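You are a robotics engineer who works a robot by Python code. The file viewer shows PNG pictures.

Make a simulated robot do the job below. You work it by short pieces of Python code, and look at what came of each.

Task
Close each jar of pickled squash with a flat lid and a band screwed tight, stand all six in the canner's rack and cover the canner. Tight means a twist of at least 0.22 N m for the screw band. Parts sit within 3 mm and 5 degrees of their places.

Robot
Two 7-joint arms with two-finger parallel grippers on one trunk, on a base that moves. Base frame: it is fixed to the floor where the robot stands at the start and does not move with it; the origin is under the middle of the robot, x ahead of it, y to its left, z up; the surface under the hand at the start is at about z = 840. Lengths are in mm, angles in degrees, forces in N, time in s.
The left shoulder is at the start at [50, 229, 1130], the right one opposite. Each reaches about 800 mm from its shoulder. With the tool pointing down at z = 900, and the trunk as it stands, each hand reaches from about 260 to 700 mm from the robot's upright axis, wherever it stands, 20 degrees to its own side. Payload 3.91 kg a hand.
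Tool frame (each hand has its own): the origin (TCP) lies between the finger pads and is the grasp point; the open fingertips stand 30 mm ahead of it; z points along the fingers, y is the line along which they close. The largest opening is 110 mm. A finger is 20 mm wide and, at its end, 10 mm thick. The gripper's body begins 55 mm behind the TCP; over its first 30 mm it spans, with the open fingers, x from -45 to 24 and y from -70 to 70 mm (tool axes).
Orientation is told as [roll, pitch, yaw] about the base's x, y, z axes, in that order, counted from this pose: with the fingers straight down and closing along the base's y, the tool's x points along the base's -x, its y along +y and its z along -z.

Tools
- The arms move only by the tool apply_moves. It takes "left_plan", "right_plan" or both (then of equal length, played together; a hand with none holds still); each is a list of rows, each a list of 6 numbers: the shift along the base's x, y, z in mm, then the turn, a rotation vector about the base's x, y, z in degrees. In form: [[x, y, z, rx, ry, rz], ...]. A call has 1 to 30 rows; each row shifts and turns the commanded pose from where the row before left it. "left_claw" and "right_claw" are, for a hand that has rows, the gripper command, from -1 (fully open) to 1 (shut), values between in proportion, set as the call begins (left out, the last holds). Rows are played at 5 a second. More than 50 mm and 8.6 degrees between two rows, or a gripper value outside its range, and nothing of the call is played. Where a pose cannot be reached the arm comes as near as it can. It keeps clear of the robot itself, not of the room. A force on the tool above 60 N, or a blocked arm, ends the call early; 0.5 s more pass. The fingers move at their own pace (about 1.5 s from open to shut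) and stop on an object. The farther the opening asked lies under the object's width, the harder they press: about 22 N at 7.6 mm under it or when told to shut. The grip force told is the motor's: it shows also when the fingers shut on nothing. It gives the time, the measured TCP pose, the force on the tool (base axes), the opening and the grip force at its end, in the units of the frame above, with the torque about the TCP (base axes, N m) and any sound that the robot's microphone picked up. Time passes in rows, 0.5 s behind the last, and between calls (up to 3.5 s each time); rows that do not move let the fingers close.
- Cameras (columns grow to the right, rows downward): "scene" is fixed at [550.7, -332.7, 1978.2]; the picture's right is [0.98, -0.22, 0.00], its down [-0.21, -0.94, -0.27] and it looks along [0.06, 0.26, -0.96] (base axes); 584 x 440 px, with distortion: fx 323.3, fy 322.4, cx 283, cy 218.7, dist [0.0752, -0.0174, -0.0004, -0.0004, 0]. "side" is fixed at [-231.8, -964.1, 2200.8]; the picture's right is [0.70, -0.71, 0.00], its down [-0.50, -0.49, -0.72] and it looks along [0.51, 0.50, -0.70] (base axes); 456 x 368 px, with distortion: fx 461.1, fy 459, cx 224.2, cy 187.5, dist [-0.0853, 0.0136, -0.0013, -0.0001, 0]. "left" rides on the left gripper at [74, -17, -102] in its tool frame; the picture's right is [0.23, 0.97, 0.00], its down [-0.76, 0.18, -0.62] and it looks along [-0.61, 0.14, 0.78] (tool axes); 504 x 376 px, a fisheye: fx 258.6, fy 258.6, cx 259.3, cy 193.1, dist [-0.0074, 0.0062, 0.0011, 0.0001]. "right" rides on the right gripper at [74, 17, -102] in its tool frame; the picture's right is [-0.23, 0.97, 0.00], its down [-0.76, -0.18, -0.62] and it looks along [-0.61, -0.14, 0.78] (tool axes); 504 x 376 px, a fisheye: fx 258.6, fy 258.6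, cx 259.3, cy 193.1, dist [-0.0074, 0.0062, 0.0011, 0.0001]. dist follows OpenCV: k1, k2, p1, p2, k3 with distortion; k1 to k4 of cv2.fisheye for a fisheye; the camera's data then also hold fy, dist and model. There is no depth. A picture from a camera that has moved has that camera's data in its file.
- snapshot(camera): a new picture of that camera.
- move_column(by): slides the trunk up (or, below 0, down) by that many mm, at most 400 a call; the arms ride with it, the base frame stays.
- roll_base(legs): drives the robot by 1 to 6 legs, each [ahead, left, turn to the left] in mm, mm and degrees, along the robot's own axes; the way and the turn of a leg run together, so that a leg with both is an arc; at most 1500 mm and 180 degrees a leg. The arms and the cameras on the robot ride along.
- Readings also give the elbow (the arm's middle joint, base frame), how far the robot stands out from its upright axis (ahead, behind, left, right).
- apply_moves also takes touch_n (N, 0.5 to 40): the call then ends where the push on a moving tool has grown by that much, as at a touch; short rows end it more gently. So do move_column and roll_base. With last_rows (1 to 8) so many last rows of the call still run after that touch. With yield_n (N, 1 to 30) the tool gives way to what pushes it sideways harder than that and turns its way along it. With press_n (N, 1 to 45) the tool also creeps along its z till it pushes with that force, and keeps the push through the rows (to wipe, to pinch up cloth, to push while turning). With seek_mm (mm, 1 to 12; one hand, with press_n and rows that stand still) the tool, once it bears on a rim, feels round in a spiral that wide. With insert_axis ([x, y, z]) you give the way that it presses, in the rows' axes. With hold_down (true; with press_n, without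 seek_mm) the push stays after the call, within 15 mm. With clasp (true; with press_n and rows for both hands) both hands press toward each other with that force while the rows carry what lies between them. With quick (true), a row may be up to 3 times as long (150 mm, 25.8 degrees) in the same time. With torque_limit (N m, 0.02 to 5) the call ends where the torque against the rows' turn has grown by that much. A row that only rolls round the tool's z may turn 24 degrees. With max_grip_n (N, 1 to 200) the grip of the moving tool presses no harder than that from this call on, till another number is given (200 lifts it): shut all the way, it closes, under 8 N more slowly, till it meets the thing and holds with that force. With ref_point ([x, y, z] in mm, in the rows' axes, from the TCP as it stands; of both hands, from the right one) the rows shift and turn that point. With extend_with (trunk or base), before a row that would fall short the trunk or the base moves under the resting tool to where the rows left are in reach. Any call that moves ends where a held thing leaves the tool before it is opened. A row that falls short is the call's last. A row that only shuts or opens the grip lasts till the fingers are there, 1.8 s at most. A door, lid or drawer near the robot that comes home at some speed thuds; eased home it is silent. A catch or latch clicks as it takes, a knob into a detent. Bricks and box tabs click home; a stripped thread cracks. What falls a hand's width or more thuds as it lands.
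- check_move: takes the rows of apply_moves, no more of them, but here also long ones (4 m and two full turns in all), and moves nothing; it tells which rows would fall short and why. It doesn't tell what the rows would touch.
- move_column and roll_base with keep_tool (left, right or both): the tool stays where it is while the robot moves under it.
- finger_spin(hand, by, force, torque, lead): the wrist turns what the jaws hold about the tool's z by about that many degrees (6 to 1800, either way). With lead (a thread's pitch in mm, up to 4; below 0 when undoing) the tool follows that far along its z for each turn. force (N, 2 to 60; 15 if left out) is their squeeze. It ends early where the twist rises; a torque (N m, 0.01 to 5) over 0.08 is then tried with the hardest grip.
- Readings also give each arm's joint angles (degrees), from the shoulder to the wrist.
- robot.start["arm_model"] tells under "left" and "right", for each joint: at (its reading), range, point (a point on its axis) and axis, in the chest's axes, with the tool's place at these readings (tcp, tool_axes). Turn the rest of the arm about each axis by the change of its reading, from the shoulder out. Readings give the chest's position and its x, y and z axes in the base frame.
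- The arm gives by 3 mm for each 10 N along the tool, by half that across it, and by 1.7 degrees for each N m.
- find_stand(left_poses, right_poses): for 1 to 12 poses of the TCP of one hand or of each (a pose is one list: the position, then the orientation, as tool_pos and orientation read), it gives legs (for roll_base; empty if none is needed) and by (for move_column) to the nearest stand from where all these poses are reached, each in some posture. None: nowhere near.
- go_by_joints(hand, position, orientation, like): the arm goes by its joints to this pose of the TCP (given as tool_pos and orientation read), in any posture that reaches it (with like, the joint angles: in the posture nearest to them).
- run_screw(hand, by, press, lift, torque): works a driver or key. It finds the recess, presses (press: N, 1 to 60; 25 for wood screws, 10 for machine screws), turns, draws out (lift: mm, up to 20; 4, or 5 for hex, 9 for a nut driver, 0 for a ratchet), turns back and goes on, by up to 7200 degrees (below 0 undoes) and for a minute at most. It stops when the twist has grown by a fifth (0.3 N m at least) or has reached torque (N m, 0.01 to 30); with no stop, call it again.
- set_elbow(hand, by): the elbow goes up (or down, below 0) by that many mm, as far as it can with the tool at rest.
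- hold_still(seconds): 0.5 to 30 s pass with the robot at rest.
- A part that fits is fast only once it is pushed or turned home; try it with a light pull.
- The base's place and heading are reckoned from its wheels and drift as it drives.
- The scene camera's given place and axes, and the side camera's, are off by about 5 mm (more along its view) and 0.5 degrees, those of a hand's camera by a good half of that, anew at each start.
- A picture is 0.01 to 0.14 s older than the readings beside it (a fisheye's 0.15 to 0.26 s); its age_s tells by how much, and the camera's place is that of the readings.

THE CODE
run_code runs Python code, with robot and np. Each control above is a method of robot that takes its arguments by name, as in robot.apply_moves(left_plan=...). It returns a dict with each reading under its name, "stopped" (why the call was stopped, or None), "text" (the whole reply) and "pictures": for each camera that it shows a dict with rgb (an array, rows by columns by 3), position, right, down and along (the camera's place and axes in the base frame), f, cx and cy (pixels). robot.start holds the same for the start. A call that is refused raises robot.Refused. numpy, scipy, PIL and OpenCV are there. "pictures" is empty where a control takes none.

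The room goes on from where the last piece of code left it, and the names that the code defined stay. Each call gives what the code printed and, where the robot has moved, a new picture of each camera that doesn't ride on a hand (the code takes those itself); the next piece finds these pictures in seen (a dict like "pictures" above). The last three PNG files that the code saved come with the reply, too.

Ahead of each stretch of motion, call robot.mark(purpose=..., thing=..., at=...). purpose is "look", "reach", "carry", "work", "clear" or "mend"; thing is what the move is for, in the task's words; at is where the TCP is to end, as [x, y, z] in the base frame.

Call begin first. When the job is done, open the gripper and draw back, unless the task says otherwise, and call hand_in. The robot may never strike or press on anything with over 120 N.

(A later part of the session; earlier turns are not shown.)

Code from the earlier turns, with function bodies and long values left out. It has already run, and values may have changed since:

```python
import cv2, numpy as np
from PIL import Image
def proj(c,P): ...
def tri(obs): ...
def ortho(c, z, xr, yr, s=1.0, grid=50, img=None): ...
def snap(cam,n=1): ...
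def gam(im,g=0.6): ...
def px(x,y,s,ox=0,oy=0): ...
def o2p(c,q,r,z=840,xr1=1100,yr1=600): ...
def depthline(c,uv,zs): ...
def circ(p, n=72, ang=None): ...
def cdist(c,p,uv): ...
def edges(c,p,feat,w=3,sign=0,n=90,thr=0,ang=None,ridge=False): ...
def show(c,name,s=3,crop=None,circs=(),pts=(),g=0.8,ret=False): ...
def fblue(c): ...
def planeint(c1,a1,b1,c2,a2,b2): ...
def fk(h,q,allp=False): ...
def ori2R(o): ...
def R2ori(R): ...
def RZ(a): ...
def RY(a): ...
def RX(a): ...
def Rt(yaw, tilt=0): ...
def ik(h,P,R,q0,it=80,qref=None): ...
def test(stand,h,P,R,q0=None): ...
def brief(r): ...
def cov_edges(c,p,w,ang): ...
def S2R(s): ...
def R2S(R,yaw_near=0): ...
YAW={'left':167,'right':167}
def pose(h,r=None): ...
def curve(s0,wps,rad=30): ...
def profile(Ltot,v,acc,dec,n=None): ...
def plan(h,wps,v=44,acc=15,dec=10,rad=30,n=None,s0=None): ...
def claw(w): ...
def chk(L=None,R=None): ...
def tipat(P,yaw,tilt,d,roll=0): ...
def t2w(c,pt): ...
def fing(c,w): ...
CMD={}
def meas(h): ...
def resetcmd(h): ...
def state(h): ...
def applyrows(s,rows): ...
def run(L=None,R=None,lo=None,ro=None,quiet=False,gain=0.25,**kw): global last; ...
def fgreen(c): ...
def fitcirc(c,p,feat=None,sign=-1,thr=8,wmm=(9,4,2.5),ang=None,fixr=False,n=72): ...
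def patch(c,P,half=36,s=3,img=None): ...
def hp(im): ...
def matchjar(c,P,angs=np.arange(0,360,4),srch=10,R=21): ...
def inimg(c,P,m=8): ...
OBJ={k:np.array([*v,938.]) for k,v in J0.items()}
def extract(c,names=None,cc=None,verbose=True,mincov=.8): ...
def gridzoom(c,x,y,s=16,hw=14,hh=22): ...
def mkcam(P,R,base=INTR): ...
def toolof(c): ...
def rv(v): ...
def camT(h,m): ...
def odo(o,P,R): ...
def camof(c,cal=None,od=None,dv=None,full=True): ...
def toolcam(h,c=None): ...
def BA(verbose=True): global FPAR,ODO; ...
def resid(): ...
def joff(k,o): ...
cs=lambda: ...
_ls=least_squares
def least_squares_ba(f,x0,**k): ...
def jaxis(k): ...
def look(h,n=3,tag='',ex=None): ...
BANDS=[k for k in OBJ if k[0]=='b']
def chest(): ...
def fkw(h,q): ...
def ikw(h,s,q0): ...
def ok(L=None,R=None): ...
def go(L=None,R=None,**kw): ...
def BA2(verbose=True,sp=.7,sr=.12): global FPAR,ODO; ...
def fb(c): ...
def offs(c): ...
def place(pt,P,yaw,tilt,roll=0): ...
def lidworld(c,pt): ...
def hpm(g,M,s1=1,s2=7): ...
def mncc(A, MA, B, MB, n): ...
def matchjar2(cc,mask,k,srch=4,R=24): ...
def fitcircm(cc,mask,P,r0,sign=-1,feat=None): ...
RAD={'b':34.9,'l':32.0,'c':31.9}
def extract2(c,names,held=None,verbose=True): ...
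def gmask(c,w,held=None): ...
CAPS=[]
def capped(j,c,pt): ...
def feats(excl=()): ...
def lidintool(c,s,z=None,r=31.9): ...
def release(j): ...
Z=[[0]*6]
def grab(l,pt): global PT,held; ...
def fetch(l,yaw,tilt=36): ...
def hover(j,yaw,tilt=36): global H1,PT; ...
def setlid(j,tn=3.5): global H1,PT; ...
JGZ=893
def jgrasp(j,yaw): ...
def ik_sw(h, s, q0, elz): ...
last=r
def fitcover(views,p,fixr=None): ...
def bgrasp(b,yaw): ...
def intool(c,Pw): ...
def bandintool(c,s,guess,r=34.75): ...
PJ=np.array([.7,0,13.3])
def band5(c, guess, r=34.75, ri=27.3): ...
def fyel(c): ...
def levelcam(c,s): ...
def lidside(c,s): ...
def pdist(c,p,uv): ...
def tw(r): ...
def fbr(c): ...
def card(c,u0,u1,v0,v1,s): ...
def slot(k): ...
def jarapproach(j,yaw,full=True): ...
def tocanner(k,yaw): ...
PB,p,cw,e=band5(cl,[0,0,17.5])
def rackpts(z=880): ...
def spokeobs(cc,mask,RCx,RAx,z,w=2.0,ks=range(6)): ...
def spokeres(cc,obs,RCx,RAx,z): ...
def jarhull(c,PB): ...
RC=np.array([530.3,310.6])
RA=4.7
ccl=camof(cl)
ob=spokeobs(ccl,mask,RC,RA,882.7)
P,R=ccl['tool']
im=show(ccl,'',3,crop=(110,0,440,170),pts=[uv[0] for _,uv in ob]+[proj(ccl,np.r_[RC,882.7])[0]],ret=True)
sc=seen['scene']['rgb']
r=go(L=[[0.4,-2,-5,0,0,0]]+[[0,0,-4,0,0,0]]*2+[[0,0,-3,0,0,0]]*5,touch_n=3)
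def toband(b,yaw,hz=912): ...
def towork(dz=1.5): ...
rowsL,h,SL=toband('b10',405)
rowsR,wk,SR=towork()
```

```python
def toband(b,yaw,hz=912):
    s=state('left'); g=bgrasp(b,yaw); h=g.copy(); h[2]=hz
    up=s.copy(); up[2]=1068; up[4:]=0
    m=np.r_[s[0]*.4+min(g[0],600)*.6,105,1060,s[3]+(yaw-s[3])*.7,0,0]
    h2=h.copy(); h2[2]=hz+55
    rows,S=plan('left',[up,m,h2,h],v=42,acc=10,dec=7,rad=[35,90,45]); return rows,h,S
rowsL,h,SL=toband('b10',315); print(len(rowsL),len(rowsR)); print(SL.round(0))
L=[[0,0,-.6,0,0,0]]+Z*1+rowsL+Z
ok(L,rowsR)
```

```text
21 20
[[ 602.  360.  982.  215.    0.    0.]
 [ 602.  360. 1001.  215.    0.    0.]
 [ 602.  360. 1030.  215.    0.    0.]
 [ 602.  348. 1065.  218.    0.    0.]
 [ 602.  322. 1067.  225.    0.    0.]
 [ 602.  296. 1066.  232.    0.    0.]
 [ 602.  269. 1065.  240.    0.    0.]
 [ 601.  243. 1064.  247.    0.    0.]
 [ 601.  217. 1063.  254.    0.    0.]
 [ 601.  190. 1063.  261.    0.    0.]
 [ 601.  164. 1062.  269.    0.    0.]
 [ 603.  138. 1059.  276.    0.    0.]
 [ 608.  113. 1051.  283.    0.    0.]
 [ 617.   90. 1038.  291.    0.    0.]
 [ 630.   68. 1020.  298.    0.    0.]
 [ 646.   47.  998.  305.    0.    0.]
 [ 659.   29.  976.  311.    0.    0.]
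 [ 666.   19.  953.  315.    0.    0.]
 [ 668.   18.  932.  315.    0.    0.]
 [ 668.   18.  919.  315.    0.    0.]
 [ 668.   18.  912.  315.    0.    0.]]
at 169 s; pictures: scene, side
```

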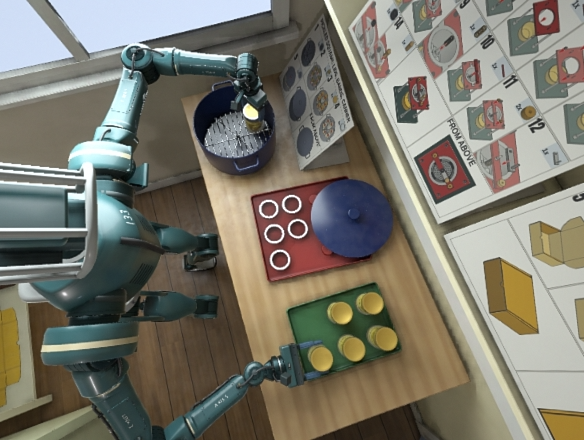

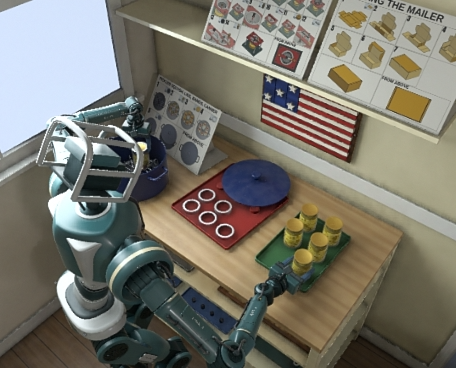

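```python
robot.mark(purpose='reach',thing='screw band (left); next jar to the work spot (right)',at=h[:3].tolist())
r=go(L=[[0,0,-.6,0,0,0]]+Z*2+rowsL+Z,R=rowsR,lo=82)
cl=look('left',tag='over_b10'); CAPS.remove('c01') if 'c01' in CAPS else None
extract2(cl,feats()); ccl=camof(cl)
print(intool(cl,OBJ['b10']))
show(ccl,'l.png',2,circs=[[*OBJ[b],34.75] for b in BANDS])
cr=look('right',tag='wk_j01'); p,cw,e=lidside(cr,meas('right')); show(cw,'r.png',2,circs=[[*p[:2],p[2],31.75]],pts=e)
```

```text
t=174.0 left s=[667.6, 17.9, 913.5, 314.6, 0.2, -0.3] dev=[0.1, -0.1, 2.1, -0.4, 0.2, -0.3] F=[-0.6, 0.1, 0.6] T=[0.02, 0.06, 0.0] open=82.3 g=0.1 q=[84.3, 35.7, -93.4, 81.3, -93.3, 82.5, 10.1] el=[484.3, 250.5, 1142.5]
t=174.0 right s=[472.2, -222.8, 893.2, 26.3, 80.0, 0.9] dev=[-1.1, -1.6, 2.0, -1.7, 0.0, 0.9] F=[0.5, -0.7, -4.0] T=[0.01, 0.05, 0.03] open=68.9 g=22.4 q=[15.9, 51.8, -66.9, 127.6, -47.3, -32.5, -94.5] el=[147.2, -555.7, 973.2]
  >> None ["left joints allow a turn about the tool's z of: [180.0, -160.0]", "right joints allow a turn about the tool's z of: [300.0, -120.0]"]
over_b10 {'b01': ([0.73, 0.11], 72), 'b02': ([1.09, 0.3], 37), 'b10': ([0.04, 0.53], 72), 'b11': ([0.68, 0.39], 72)}
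[-0.09218472  0.09783836 52.04536938]
lid in right hand [14.71  1.86 48.69] 29 36
at 174 s; pictures: scene, side, l.png, r.png
```

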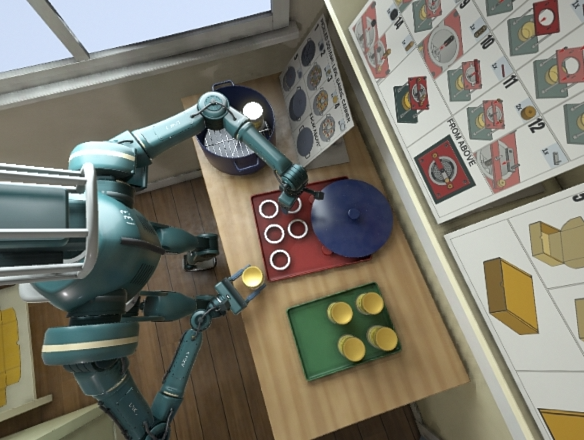

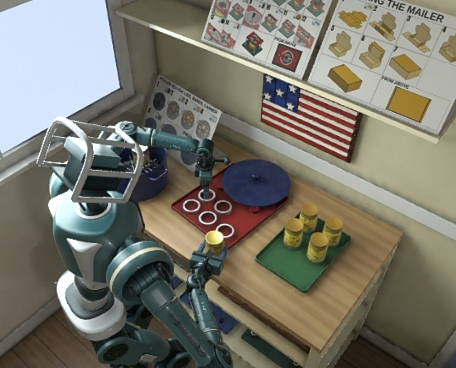

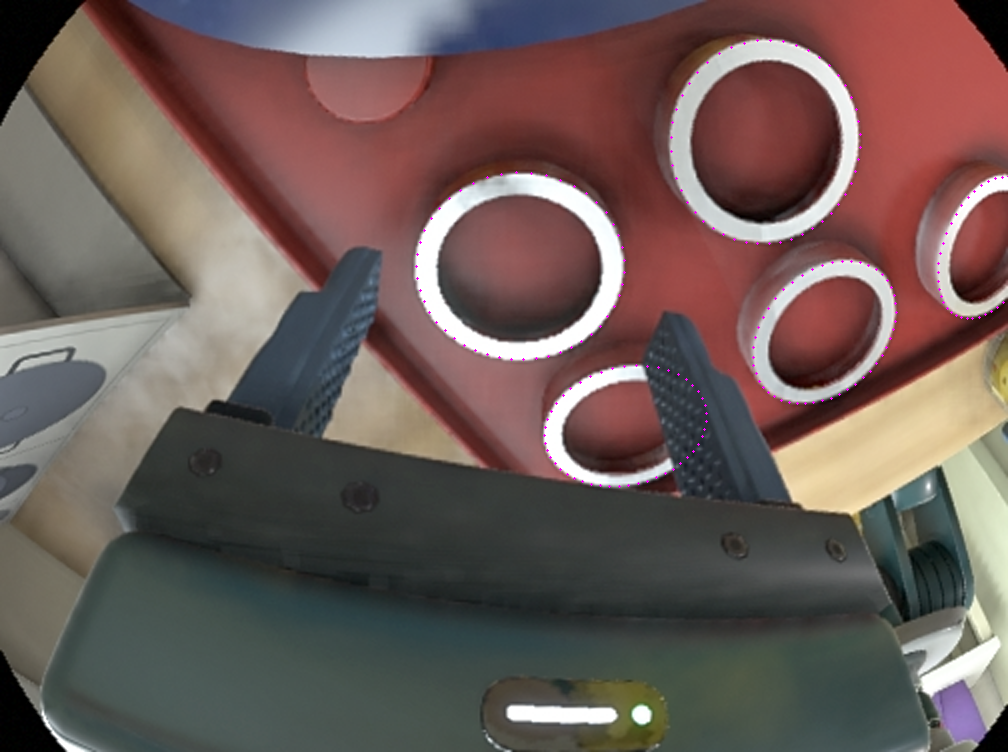

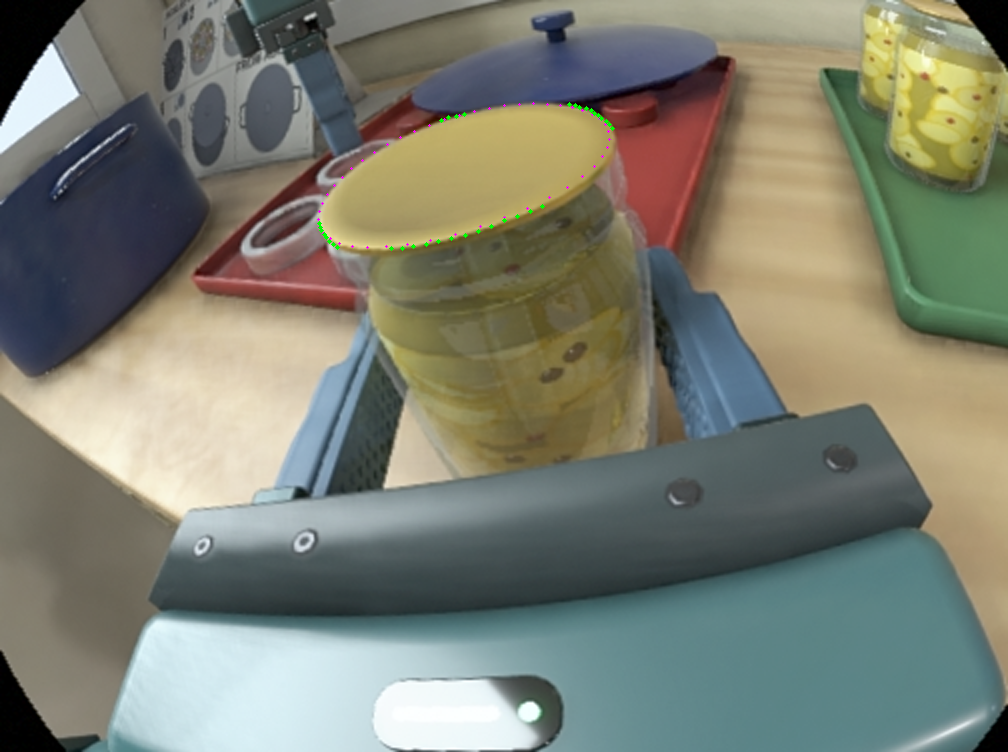

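```python
def bandpick(b,cl,zt=16.0,Rrows=None):
    ccl=camof(cl); P,R=ccl['tool']; m=fitcircm(ccl,gmask(cl,cl['open']),OBJ[b],RAD['b']); B=np.r_[m['p'][:2],OBJ[b][2]]
    d=B+[0,0,zt]-P; s=state('left'); tg=s.copy(); tg[:3]+=d; tg[4:]=0
    rows,S=plan('left',[tg],v=14,acc=6,dec=4); print('shift',d.round(1),len(rows)); return rows,tg
rows,tg=bandpick('b10',cl)
robot.mark(purpose='reach',thing='screw band',at=tg[:3].tolist())
r=go(L=rows,R=[[0,0,-1.2,0,0,0]]*2)
r=go(L=Z*3,lo=0,max_grip_n=10)
cl=look('left',tag='grip_b10'); pb,p,cw,e=band5(cl,[0,0,16]); show(cw,'l.png',2,pts=e)
```

```text
shift [ -0.2   0.4 -36. ] 5
t=175.2 left s=[667.5, 16.9, 875.8, 314.5, 0.2, -0.3] dev=[0.1, -1.5, 0.4, -0.5, 0.2, -0.3] F=[0.3, -0.2, -0.1] T=[-0.01, 0.05, -0.01] open=82.3 g=0.0 q=[80.7, 34.7, -94.6, 79.2, -95.4, 78.8, 9.4] el=[483.0, 248.2, 1128.1]
t=175.2 right s=[472.3, -221.5, 892.6, 26.9, 80.1, 0.3] dev=[-1.0, -0.3, 3.8, -1.1, 0.1, 0.3] F=[0.3, 0.5, 1.9] T=[-0.06, 0.02, -0.04] open=68.9 g=22.3 q=[15.7, 51.7, -66.8, 127.4, -47.7, -32.3, -94.3] el=[145.0, -557.9, 977.4]
  >> None ["left joints allow a turn about the tool's z of: [180.0, -160.0]", "right joints allow a turn about the tool's z of: [310.0, -120.0]"]
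t=176.8 left s=[667.1, 16.9, 875.8, 314.5, 0.2, -0.3] dev=[-0.3, -1.5, 0.4, -0.5, 0.2, -0.3] F=[0.6, -0.6, 0.1] T=[0.05, 0.01, -0.04] open=69.6 g=8.7 q=[80.7, 34.7, -94.6, 79.3, -95.5, 78.8, 9.5] el=[483.8, 245.5, 1123.4]
  >> None ["left joints allow a turn about the tool's z of: [180.0, -160.0]"]
band in tool [-0.66 -0.02 16.06] tilt deg [ 0.7 -0.2] ri 27.76 150 0.18
at 177 s; pictures: scene, side, l.png
```

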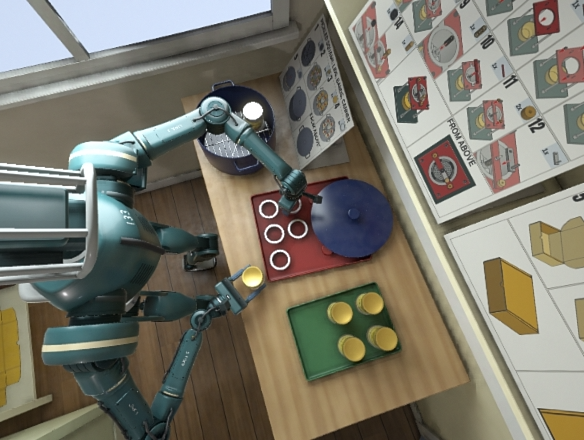

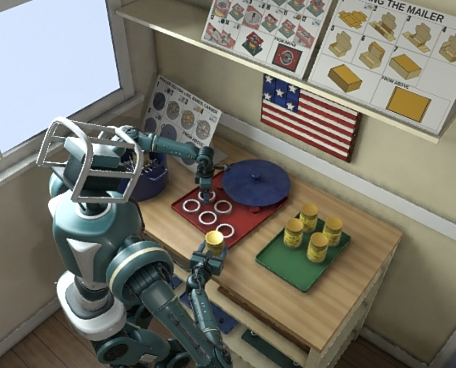

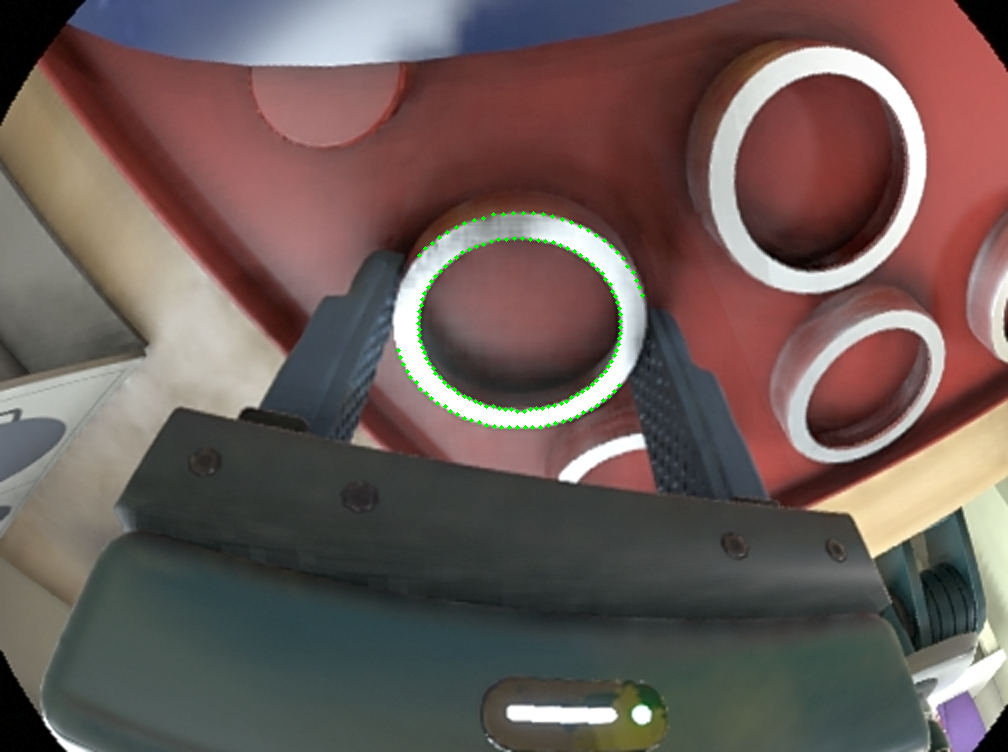

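```python
def lidpos():
    c=look('right',tag='wk'); m=meas('right'); p,cw,e=lidside(c,m); return m[:3]+p[:3]
def tolid(pb,lid,yaw=420,gap=6):
    s=state('left'); tg=place(pb,[lid[0],lid[1],941.4+gap+16.3],yaw,0)
    up=s+[0,0,75,0,0,0]; up[4:]=0; up[3]+=(yaw-s[3])*.08
    t2=tg+[0,0,28,0,0,0]; t2[3]-=(yaw-s[3])*.04
    rows,S=plan('left',[up,t2,tg],v=40,acc=6,dec=6,rad=[45,25]); return rows,tg,S
lid=lidpos(); print(lid)
rows,tg,S=tolid(pb,[484.4,-214.5]); print(len(rows)); print(S.round(0))
robot.mark(purpose='carry',thing='screw band onto the jar',at=tg[:3].tolist())
r=go(L=rows+Z); BANDS.remove('b10')
cl=look('left',tag='band_over_j01'); pb,p,cw,e=band5(cl,pb)
def lidoff(cl,pb,name='l.png'):
    m=meas('left'); cw,RR=levelcam(cl,m); b=RR@pb; q=np.r_[b[:2],941.4-m[2],31.75]; a0=m[3]-420
    for w in (7,4,2):
        e=edges(cw,q,fyel(cw),w,-1,thr=3,ang=a0+np.arange(185,305,3))
        r=_ls(lambda x:cdist(cw,[*x,q[2],31.75],e),q[:2],loss='cauchy',f_scale=.3); q[:2]=r.x
    print('lid-band',(q[:2]-b[:2]).round(2),(np.abs(r.fun)<.5).sum(),len(e),'lid',(m[:2]+q[:2]).round(1),'gap',round(b[2]-16.3-q[2],1))
    show(cw,name,4,crop=(170,60,350,240),circs=[q],pts=e); return q[:2]-b[:2]
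off=lidoff(cl,pb)
cr=look('right',tag='band_over_side'); show(camof(cr),'r.png',3,crop=(110,0,390,200))
```

```text
lid in right hand [16.92  2.14 47.34] 37 55
[ 486.42385272 -211.93884342  939.9422153 ]
21
[[ 667.   18.  881.  316.    0.    0.]
 [ 667.   18.  893.  317.    0.    0.]
 [ 667.   18.  911.  319.    0.    0.]
 [ 666.   16.  934.  322.    0.    0.]
 [ 658.    7.  951.  328.    0.    0.]
 [ 646.   -9.  957.  334.    0.    0.]
 [ 632.  -27.  961.  341.    0.    0.]
 [ 618.  -44.  966.  348.    0.    0.]
 [ 604.  -62.  970.  355.    0.    0.]
 [ 590.  -80.  975.  363.    0.    0.]
 [ 576.  -98.  979.  370.    0.    0.]
 [ 562. -116.  984.  377.    0.    0.]
 [ 548. -134.  988.  384.    0.    0.]
 [ 534. -152.  992.  391.    0.    0.]
 [ 520. -169.  997.  398.    0.    0.]
 [ 507. -185. 1001.  404.    0.    0.]
 [ 497. -199. 1004.  410.    0.    0.]
 [ 489. -209. 1005.  414.    0.    0.]
 [ 485. -214.  997.  417.    0.    0.]
 [ 485. -214.  986.  419.    0.    0.]
 [ 485. -214.  980.  420.    0.    0.]]
t=181.4 left s=[486.3, -213.7, 980.6, 419.8, -0.0, -0.4] dev=[1.5, 0.2, 0.8, -0.2, 0.0, -0.4] F=[0.2, 0.5, -0.1] T=[-0.01, 0.04, 0.0] open=69.6 g=8.3 q=[91.9, 4.5, -91.4, 92.5, -88.6, 88.5, 157.3] el=[504.0, 85.7, 1179.8]
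  >> None ["left joints allow a turn about the tool's z of: [320.0, -10.0]"]
band in tool [-0.86  0.02 16.42] tilt deg [ 0.8 -0.3] ri 27.94 153 0.16
lid-band [-2.34  0.33] 40 40 lid [ 483.6 -214.2] gap 6.5
at 181 s; pictures: scene, side, l.png, r.png
```

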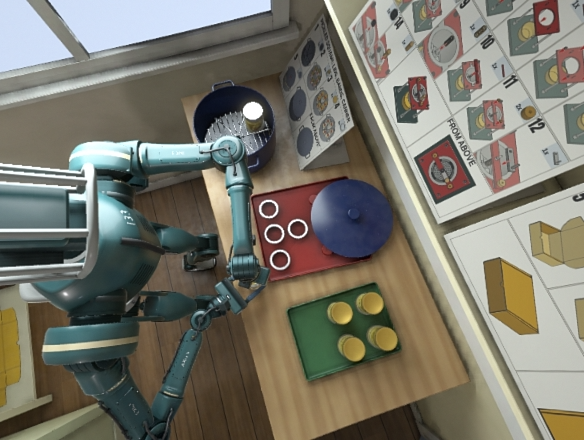

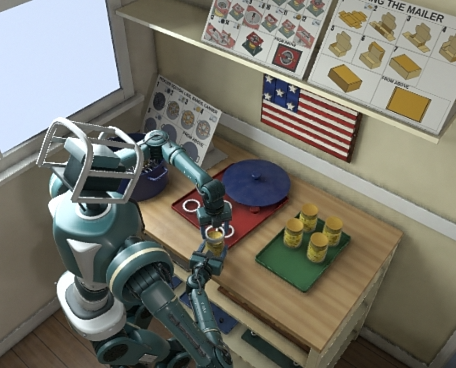

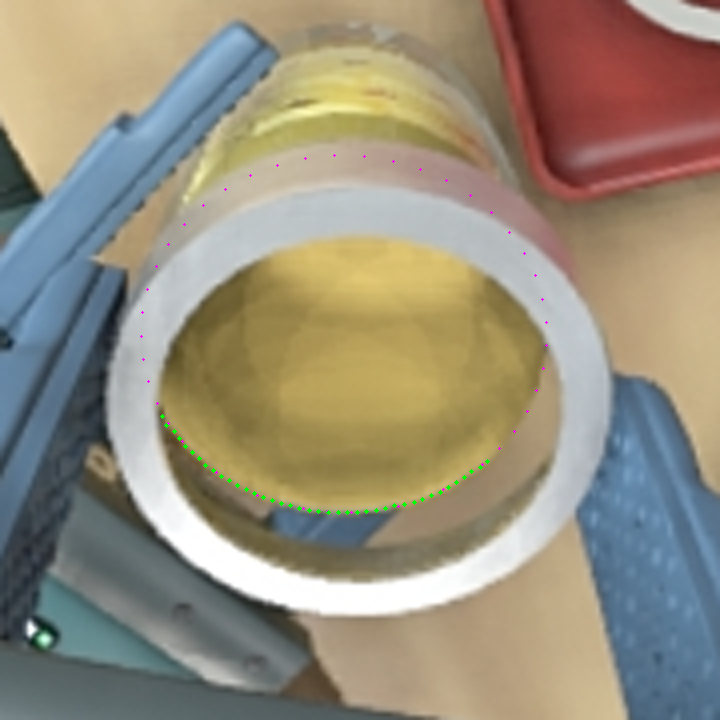

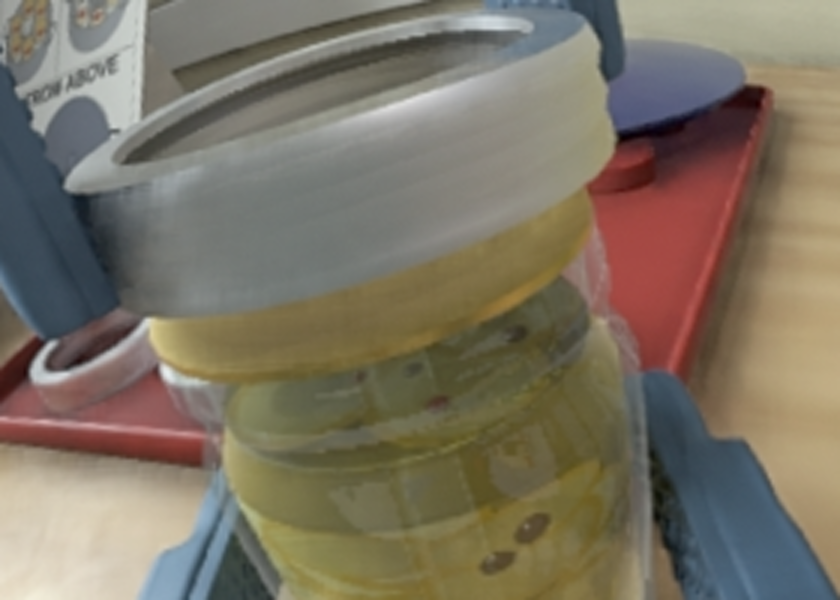

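```python
def sidecheck(cr,cl,pb,off):
    mr=meas('right'); ml=meas('left'); cw,RR=levelcam(cr,mr); a0=mr[3]
    B=ml[:3]+S2R(ml)@pb-mr[:3]; Lz=941.4-mr[2]; Ld=np.r_[B[:2]+off,Lz]
    fe=fyel(cw); q=Ld.copy()
    for w in (7,4,2):
        e2=edges(cw,[*q[:2],q[2]-.7,31.75],fe,w,-1,thr=3,ang=a0+np.arange(112,240,4))
        r=_ls(lambda x:np.r_[cdist(cw,[*x[:2],x[2]-.7,31.75],e2),(x[2]-Lz)*.3],q,loss='cauchy',f_scale=.3); q=r.x
    print('lid by right',q.round(1),'by left',Ld.round(1),'band by left',B.round(1),len(e2))
    show(cw,'r.png',4,crop=(120,0,340,150),circs=[[*B,34.75],[*B,27.7],[*B[:2],B[2]-16.3,34.75],[*Ld,31.75]],pts=e2)
sidecheck(cr,cl,pb,off)
```

```text
lid by right [11.6  7.1 47.8] by left [11.3  7.3 48.8] band by left [13.7  7.  71.6] 31
at 181 s; pictures: r.png
```

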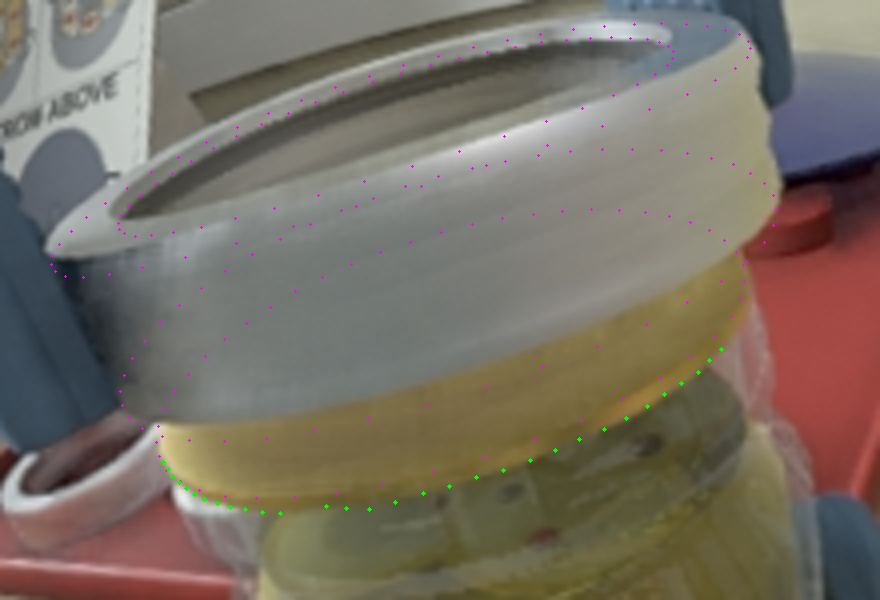

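```python
def joint(cl,cr,pb,draw=True):
    ml=meas('left'); mr=meas('right'); cL,RL=levelcam(cl,ml); cR,RR=levelcam(cr,mr); b=RL@pb; aL=ml[3]-420; aR=mr[3]
    fL=fyel(cL); fR=fyel(cR); D0=ml[:3]-mr[:3]
    x=np.r_[0,0,941.4-ml[2]-b[2],0,0,0.]   # lid-band, correction of left-right shift
    q=np.r_[b[:2],941.4-ml[2],31.75]
    for w in (7,4,2):
        e1=edges(cL,q,fL,w,-1,thr=3,ang=aL+np.arange(185,305,3))
        q[:2]=_ls(lambda y:cdist(cL,[*y,q[2],31.75],e1),q[:2],loss='cauchy',f_scale=.3).x
    x[:2]=q[:2]-b[:2]
    for w in (8,4,2):
        B=b+D0+x[3:]; Ld=B+x[:3]
        e2=edges(cR,[*Ld[:2],Ld[2]-1.4,31.75],fR,w,-1,thr=3,ang=aR+np.arange(112,240,4))
        e3=edges(cR,[*B[:2],B[2]-16.3,34.75],fR,w,1,thr=3,ang=aR+np.arange(140,230,3))
        def f(x):
            B=b+D0+x[3:]; Ld=B+x[:3]
            return np.r_[cdist(cL,[*(b+x[:3]),31.75],e1),cdist(cR,[*Ld[:2],Ld[2]-1.4,31.75],e2),cdist(cR,[*B[:2],B[2]-16.3,34.75],e3),x[3:]*.25]
        r=_ls(f,x,loss='cauchy',f_scale=.3); x=r.x
    print('lid-band',x[:3].round(2),'gap',round(-x[2]-16.3,1),'shift',x[3:].round(1),len(e1),len(e2),len(e3),np.median(np.abs(r.fun)).round(2))
    B=b+D0+x[3:]; Ld=B+x[:3]
    if draw: show(cR,'r.png',4,crop=(120,0,340,150),circs=[[*B,34.75],[*B,27.7],[*B[:2],B[2]-16.3,34.75],[*Ld,31.75]],pts=np.vstack([e2,e3]))
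    return x[:3]
x=joint(cl,cr,pb)
```

```text
lid-band [ -2.74  -0.72 -24.19] gap 7.9 shift [0.2 0.3 1.6] 40 31 29 0.11
at 181 s; pictures: r.png
```

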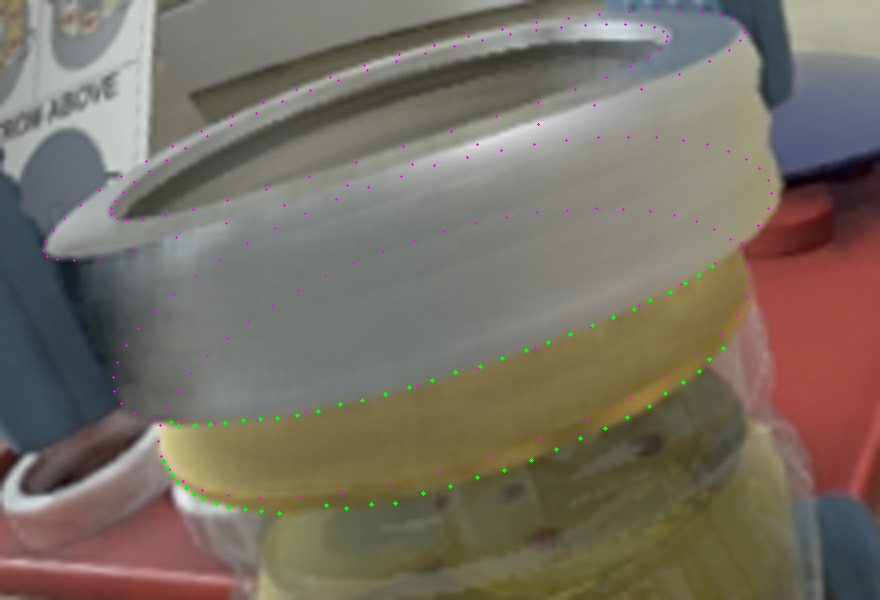

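```python
def seat(x):
    s=state('left'); dz=-x[2]-7.1
    rows=[[x[0]*.95,x[1]*.95,-3,0,0,0]]+[[0,0,-(dz-5)/3,0,0,0]]*3+[[0,0,-2,0,0,0]]*3
    robot.mark(purpose='carry',thing='screw band onto the jar',at=(s[:3]+[x[0],x[1],-dz]).tolist())
    z0=meas('left')[2]; r=go(L=rows,touch_n=3)
    CMD['left'][:2]=s[:2]+x[:2]*.95; CMD['left'][3:]=s[3:]
    print('went down',round(z0-meas('left')[2],1),'expected',round(dz,1),'right F',r['right_contact_force'])
    return r
r=seat(x)
cl=look('left',tag='band_on_j01'); pb,p,cw,e=band5(cl,pb); show(cw,'l.png',4,crop=(170,60,350,240))
cr=look('right',tag='band_on_side'); show(camof(cr),'r.png',3,crop=(110,0,390,200))
```

```text
t=183.2 left s=[483.3, -213.7, 964.4, 419.5, -0.0, -0.4] dev=[1.1, 0.9, 5.7, -0.5, 0.0, -0.4] F=[0.7, 0.2, -0.8] T=[-0.02, 0.03, 0.01] open=69.6 g=8.9 q=[90.4, 4.3, -92.8, 92.9, -90.1, 87.1, 157.7] el=[505.1, 84.8, 1168.2]
  >> stopped in row 6 (left hand): the force on the tool changed by as much as was asked; the commanded pose now lies on the row's line, as far along as the tool got ["left joints allow a turn about the tool's z of: [330.0, -10.0]", "stopped in row 6 (left hand): the force on the tool changed by as much as was asked; the commanded pose now lies on the row's line, as far along as the tool got"]
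went down 16.2 expected 17.1 right F [0.0, 0.9, -2.8]
band in tool [-0.75 -0.05 16.21] tilt deg [ 0.5 -0.3] ri 27.89 155 0.17
at 183 s; pictures: scene, side, l.png, r.png
```

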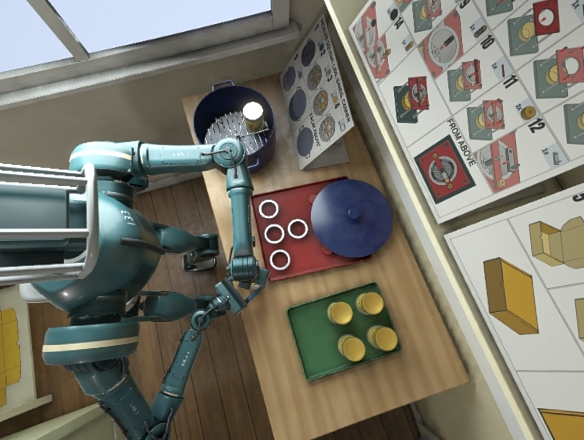

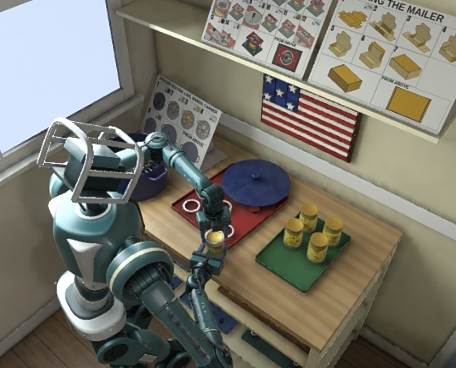

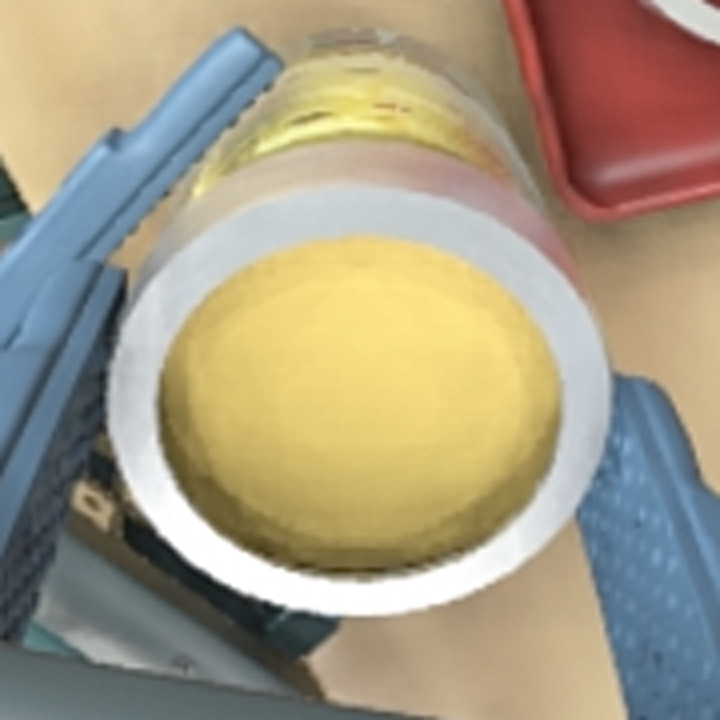

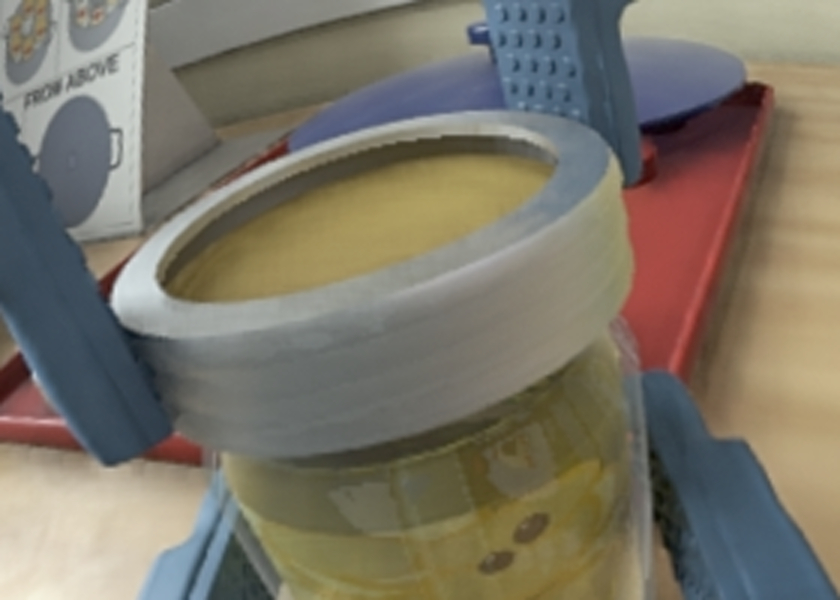

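```python
def stroke(pb,deg,step=14,tl=0.12,press=3,ramp=True):
    s=state('left'); rp=(S2R(s)@pb).tolist()
    st=[step*.5] if ramp else []; n=int(np.ceil((deg-sum(st))/step)); st+=[(deg-sum(st))/n]*n
    robot.mark(purpose='work',thing='screw band',at=(s[:3]-[0,0,deg/360*4.2]).tolist())
    y0=meas('left')[3]
    a=dict(left_plan=[[0,0,0,0,0,-x] for x in st],left_claw=1,max_grip_n=200,torque_limit=tl,ref_point=rp)
    if press: a['press_n']=press
    global last
    j0=last['left_joint angles'][6]; r=robot.apply_moves(**a); last=r
    YAW['left']=y0+(r['left_joint angles'][6]-j0); m=meas('left'); YAW['left']=m[3]; CMD['left']=m.copy()
    print(f"t={r['time']} turned {y0-m[3]:.1f} s={m.round(1).tolist()} F={r['left_contact_force']} T={r['left_torque']} open={r['left_opening']} g={r['left_grasp_force']} j7={r['left_joint angles'][6]} | right F={r['right_contact_force']} T={r['right_torque']} | {r['stopped']}")
    return y0-m[3]
tot=stroke(pb,318)
cl=look('left',tag='screwed1'); pb,p,cw,e=band5(cl,pb); show(cw,'l.png',4,crop=(170,60,350,240))
cr=look('right',tag='screwed1'); show(camof(cr),'r.png',3,crop=(110,0,390,300))
```

```text
t=188.4 turned 318.0 s=[481.8, -214.1, 959.2, 101.5, -0.1, -0.5] F=[0.5, 0.4, 2.6] T=[0.03, -0.07, 0.04] open=69.1 g=21.6 j7=-160.2 | right F=[-1.9, 0.2, -6.2] T=[-0.05, 0.09, -0.04] | None
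band in tool [-0.52  0.04 15.78] tilt deg [ 0.  -0.6] ri 27.98 139 0.18
at 188 s; pictures: scene, side, l.png, r.png
```

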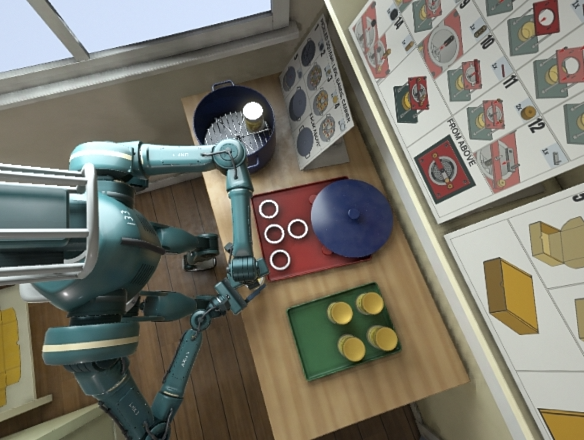

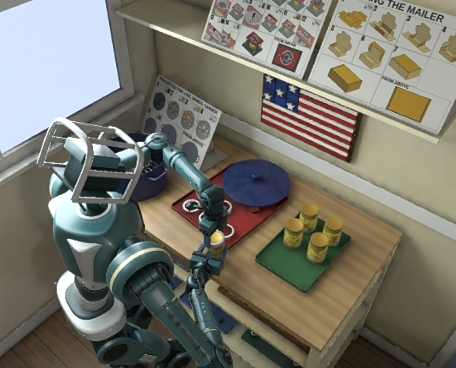

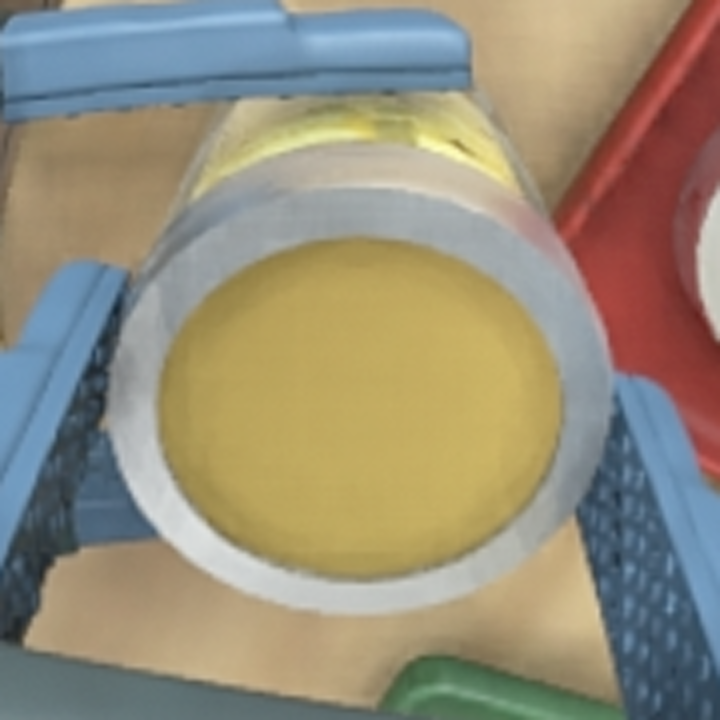

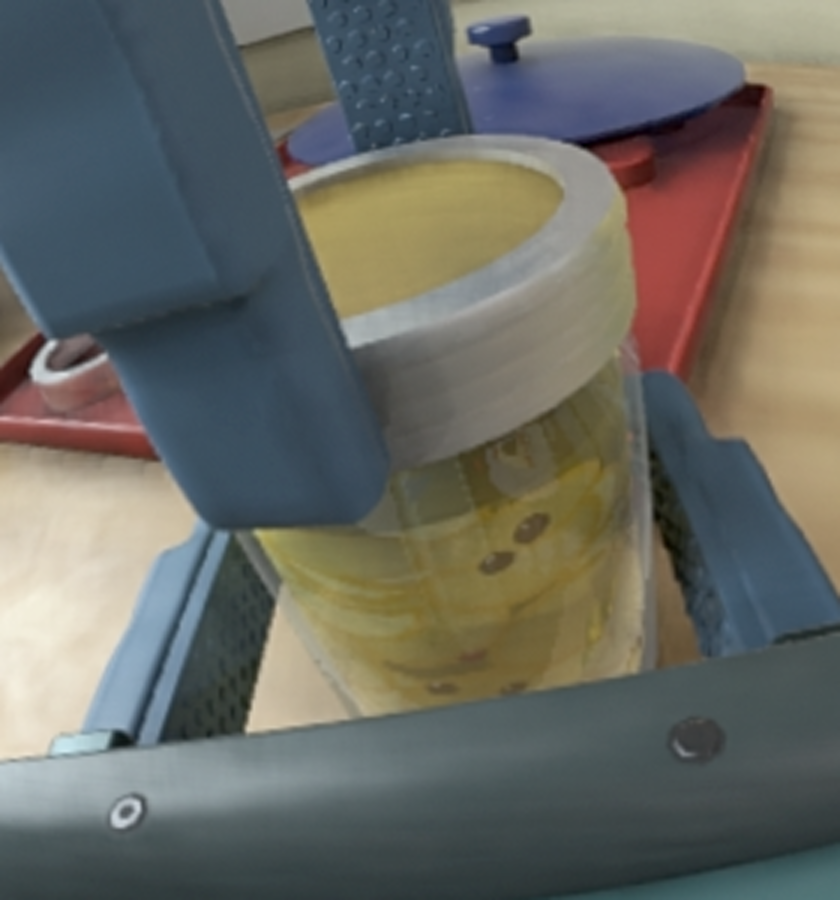

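```python
def rewind(deg=132):
    s=state('left'); n=int(np.ceil(deg/22)); robot.mark(purpose='work',thing='screw band',at=s[:3].tolist())
    r=run(L=Z*2+[[0,0,0,0,0,deg/n]]*n,lo=78,quiet=True,gain=0)
    r=run(L=Z,lo=0,max_grip_n=200,gain=0)
rewind()
t2=stroke(pb,80,step=4,tl=0.15,press=None,ramp=False); tot+=t2; print(tot)
```

```text
>> None ["left joints allow a turn about the tool's z of: [140.0, -200.0]"]
t=191.8 left s=[482.0, -214.7, 960.1, 233.6, -0.1, -0.3] dev=[0.2, -0.6, 0.9, 0.1, 0.0, 0.2] F=[2.6, -1.1, 0.9] T=[0.07, -0.11, 0.03] open=71.3 g=21.7 q=[89.2, 4.0, -92.4, 92.3, -90.6, 87.7, -28.5] el=[501.8, 84.3, 1163.8]
  >> None ["left joints allow a turn about the tool's z of: [140.0, -200.0]"]
t=194.8 turned 45.3 s=[482.1, -214.5, 960.0, 188.3, -0.2, -0.2] F=[1.3, -0.9, -1.0] T=[-0.04, -0.02, -0.15] open=71.3 g=21.0 j7=-73.6 | right F=[-0.3, -0.2, -4.6] T=[0.02, -0.03, 0.15] | stopped in row 13 (left hand): the torque grew by the amount asked; the commanded pose is now the measured one
363.30000000000007
at 195 s; pictures: scene, side
```

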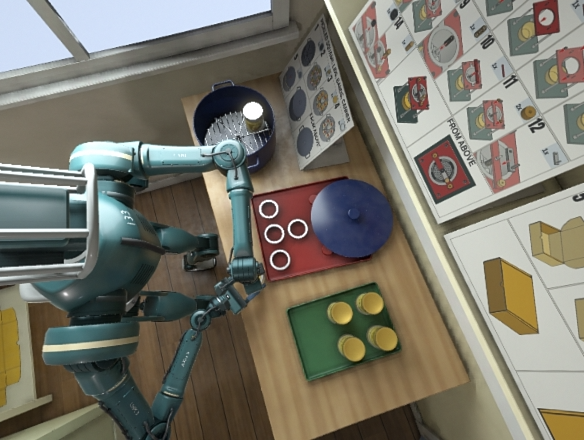

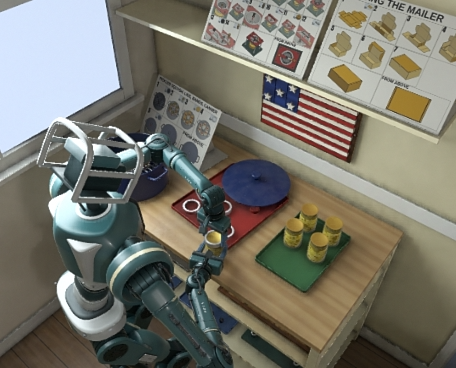

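```python
def snug(goal=0.36):
    for i in range(4):
        T=last['left_torque'][2]
        if T>0.30: break
        d=float(np.clip((goal-T)/0.2,.6,3))
        r=run(L=[[0,0,0,0,0,-d/2]]*2+Z*2,quiet=True,gain=0); print('step',round(d,2),'left T',r['left_torque'],'right T',r['right_torque'],'yaw',meas('left')[3].round(1),'F',r['left_contact_force'])
snug()
cl=look('left',tag='tight'); pb,p,cw,e=band5(cl,pb); show(cw,'l.png',4,crop=(170,60,350,240))
cr=look('right',tag='tight'); show(camof(cr),'r.png',3,crop=(110,0,390,300))
```

```text
>> None ["left joints allow a turn about the tool's z of: [90.0, -250.0]"]
step 2.55 left T [-0.03, 0.01, 0.24] right T [-0.01, 0.02, -0.24] yaw 186.7 F [1.1, 0.6, 0.3]
  >> None ["left joints allow a turn about the tool's z of: [90.0, -250.0]"]
step 0.6 left T [0.05, -0.08, 0.26] right T [-0.11, 0.07, -0.27] yaw 186.1 F [-0.1, -0.3, 1.4]
  >> None ["left joints allow a turn about the tool's z of: [90.0, -250.0]"]
step 0.6 left T [0.0, -0.01, 0.3] right T [-0.13, 0.0, -0.28] yaw 185.5 F [0.8, -2.6, 0.8]
  >> None ["left joints allow a turn about the tool's z of: [90.0, -250.0]"]
step 0.6 left T [0.01, 0.0, 0.33] right T [-0.2, 0.06, -0.34] yaw 184.7 F [0.0, -1.9, 0.3]
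band in tool [-0.52  0.06 15.92] tilt deg [ 0.3 -0.6] ri 28.06 148 0.15
at 198 s; pictures: scene, side, l.png, r.png
```

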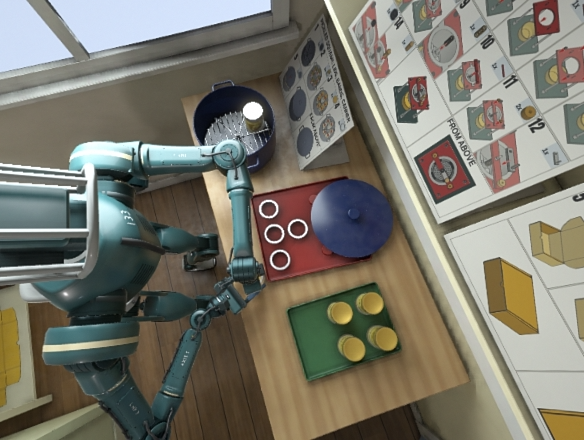

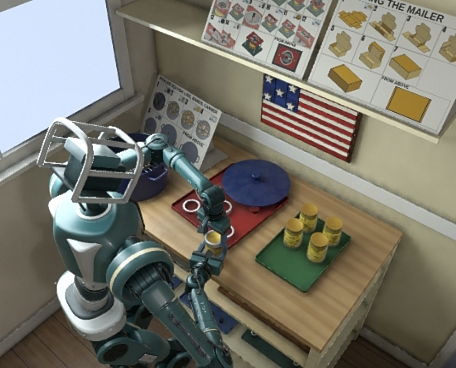

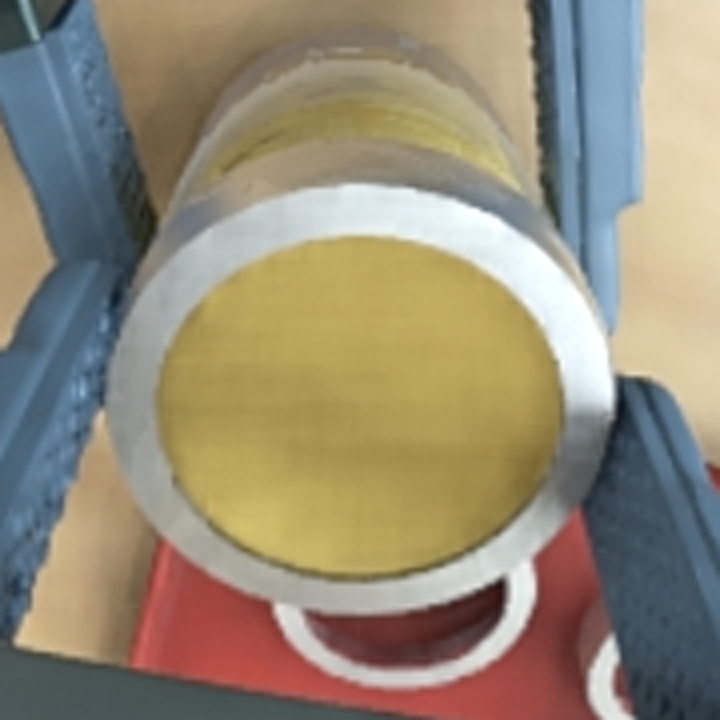

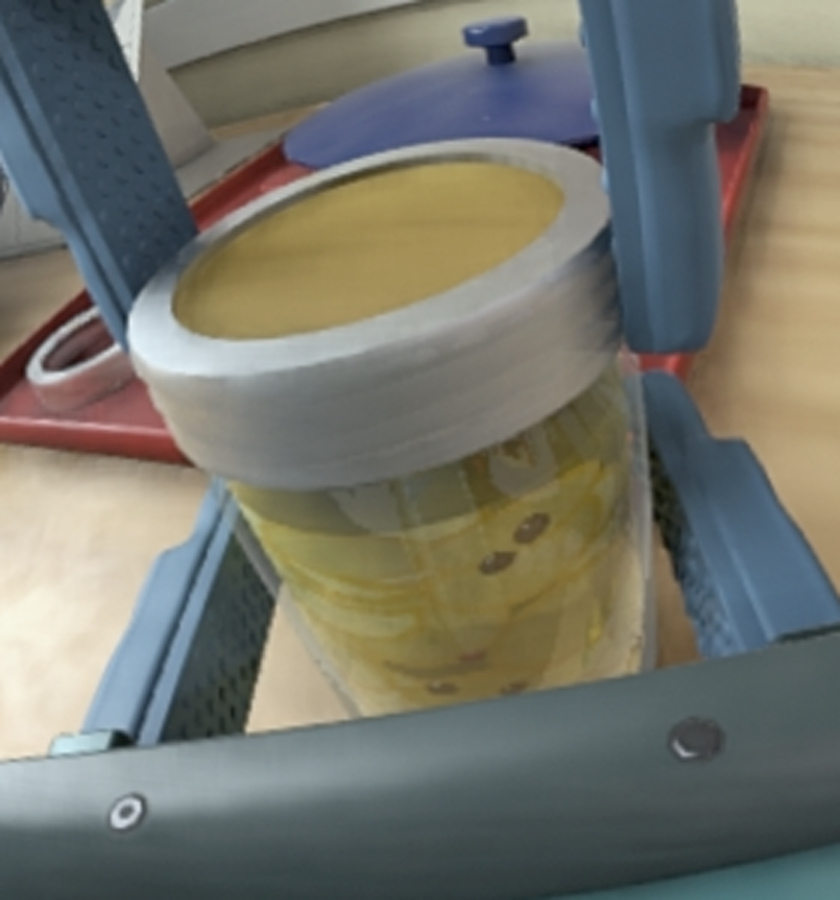

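```python
def tocanner2(k,yaw,zend=990):
    s=state('left'); sp=slot(k); tg=place(np.array([PB[0],PB[1],0]),[*sp,1135],yaw,0)
    up=s+[0,0,95,0,0,0]; up[4:]=0; m=np.r_[s[0]+(tg[0]-s[0])*.4,45,1142,s[3]+(yaw-s[3])*.55,0,0]
    dn=tg.copy(); dn[2]=zend
    rows,S=plan('left',[up,m,tg,dn],v=42,acc=9,dec=5,rad=[45,110,22]); return rows,dn,S
PB=pb.copy(); resetcmd('left'); CMD['left'][3]-=.5
rowsL,tg,S=tocanner2(1,274.7); print(len(rowsL)); print(S.round(0))
rowsR,g=jarapproach('j10',0); print(len(rowsR),g,state('right'),meas('right'))
```

```text
26
[[ 482. -215.  969.  184.   -0.    0.]
 [ 482. -215.  986.  184.   -0.    0.]
 [ 482. -215. 1013.  184.   -0.    0.]
 [ 483. -205. 1047.  186.   -0.    0.]
 [ 485. -171. 1069.  193.    0.    0.]
 [ 487. -132. 1082.  200.    0.    0.]
 [ 490.  -94. 1095.  207.    0.    0.]
 [ 492.  -55. 1108.  215.    0.    0.]
 [ 495.  -15. 1120.  222.    0.    0.]
 [ 497.   25. 1129.  229.    0.    0.]
 [ 500.   66. 1135.  235.    0.    0.]
 [ 503.  107. 1139.  241.    0.    0.]
 [ 506.  149. 1140.  246.    0.    0.]
 [ 509.  190. 1139.  251.    0.    0.]
 [ 512.  232. 1138.  256.    0.    0.]
 [ 515.  273. 1137.  260.    0.    0.]
 [ 517.  314. 1137.  265.    0.    0.]
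 [ 520.  356. 1136.  270.    0.    0.]
 [ 523.  393. 1128.  274.    0.    0.]
 [ 523.  397. 1094.  275.    0.    0.]
 [ 523.  397. 1064.  275.    0.    0.]
 [ 523.  397. 1039.  275.    0.    0.]
 [ 523.  397. 1020.  275.    0.    0.]
 [ 523.  397. 1005.  275.    0.    0.]
 [ 523.  397.  995.  275.    0.    0.]
 [ 523.  397.  990.  275.    0.    0.]]
17 [ 715.55454002 -381.49574051  895.08377813    0.           80.
    0.        ] [ 4.73323877e+02 -2.21205178e+02  8.88783000e+02  2.80030000e+01
  8.00000000e+01  1.59027734e-14] [ 471.9 -221.7  892.5   28.    79.9   -1.2]
at 198 s; pictures: none, as the robot has not moved
```

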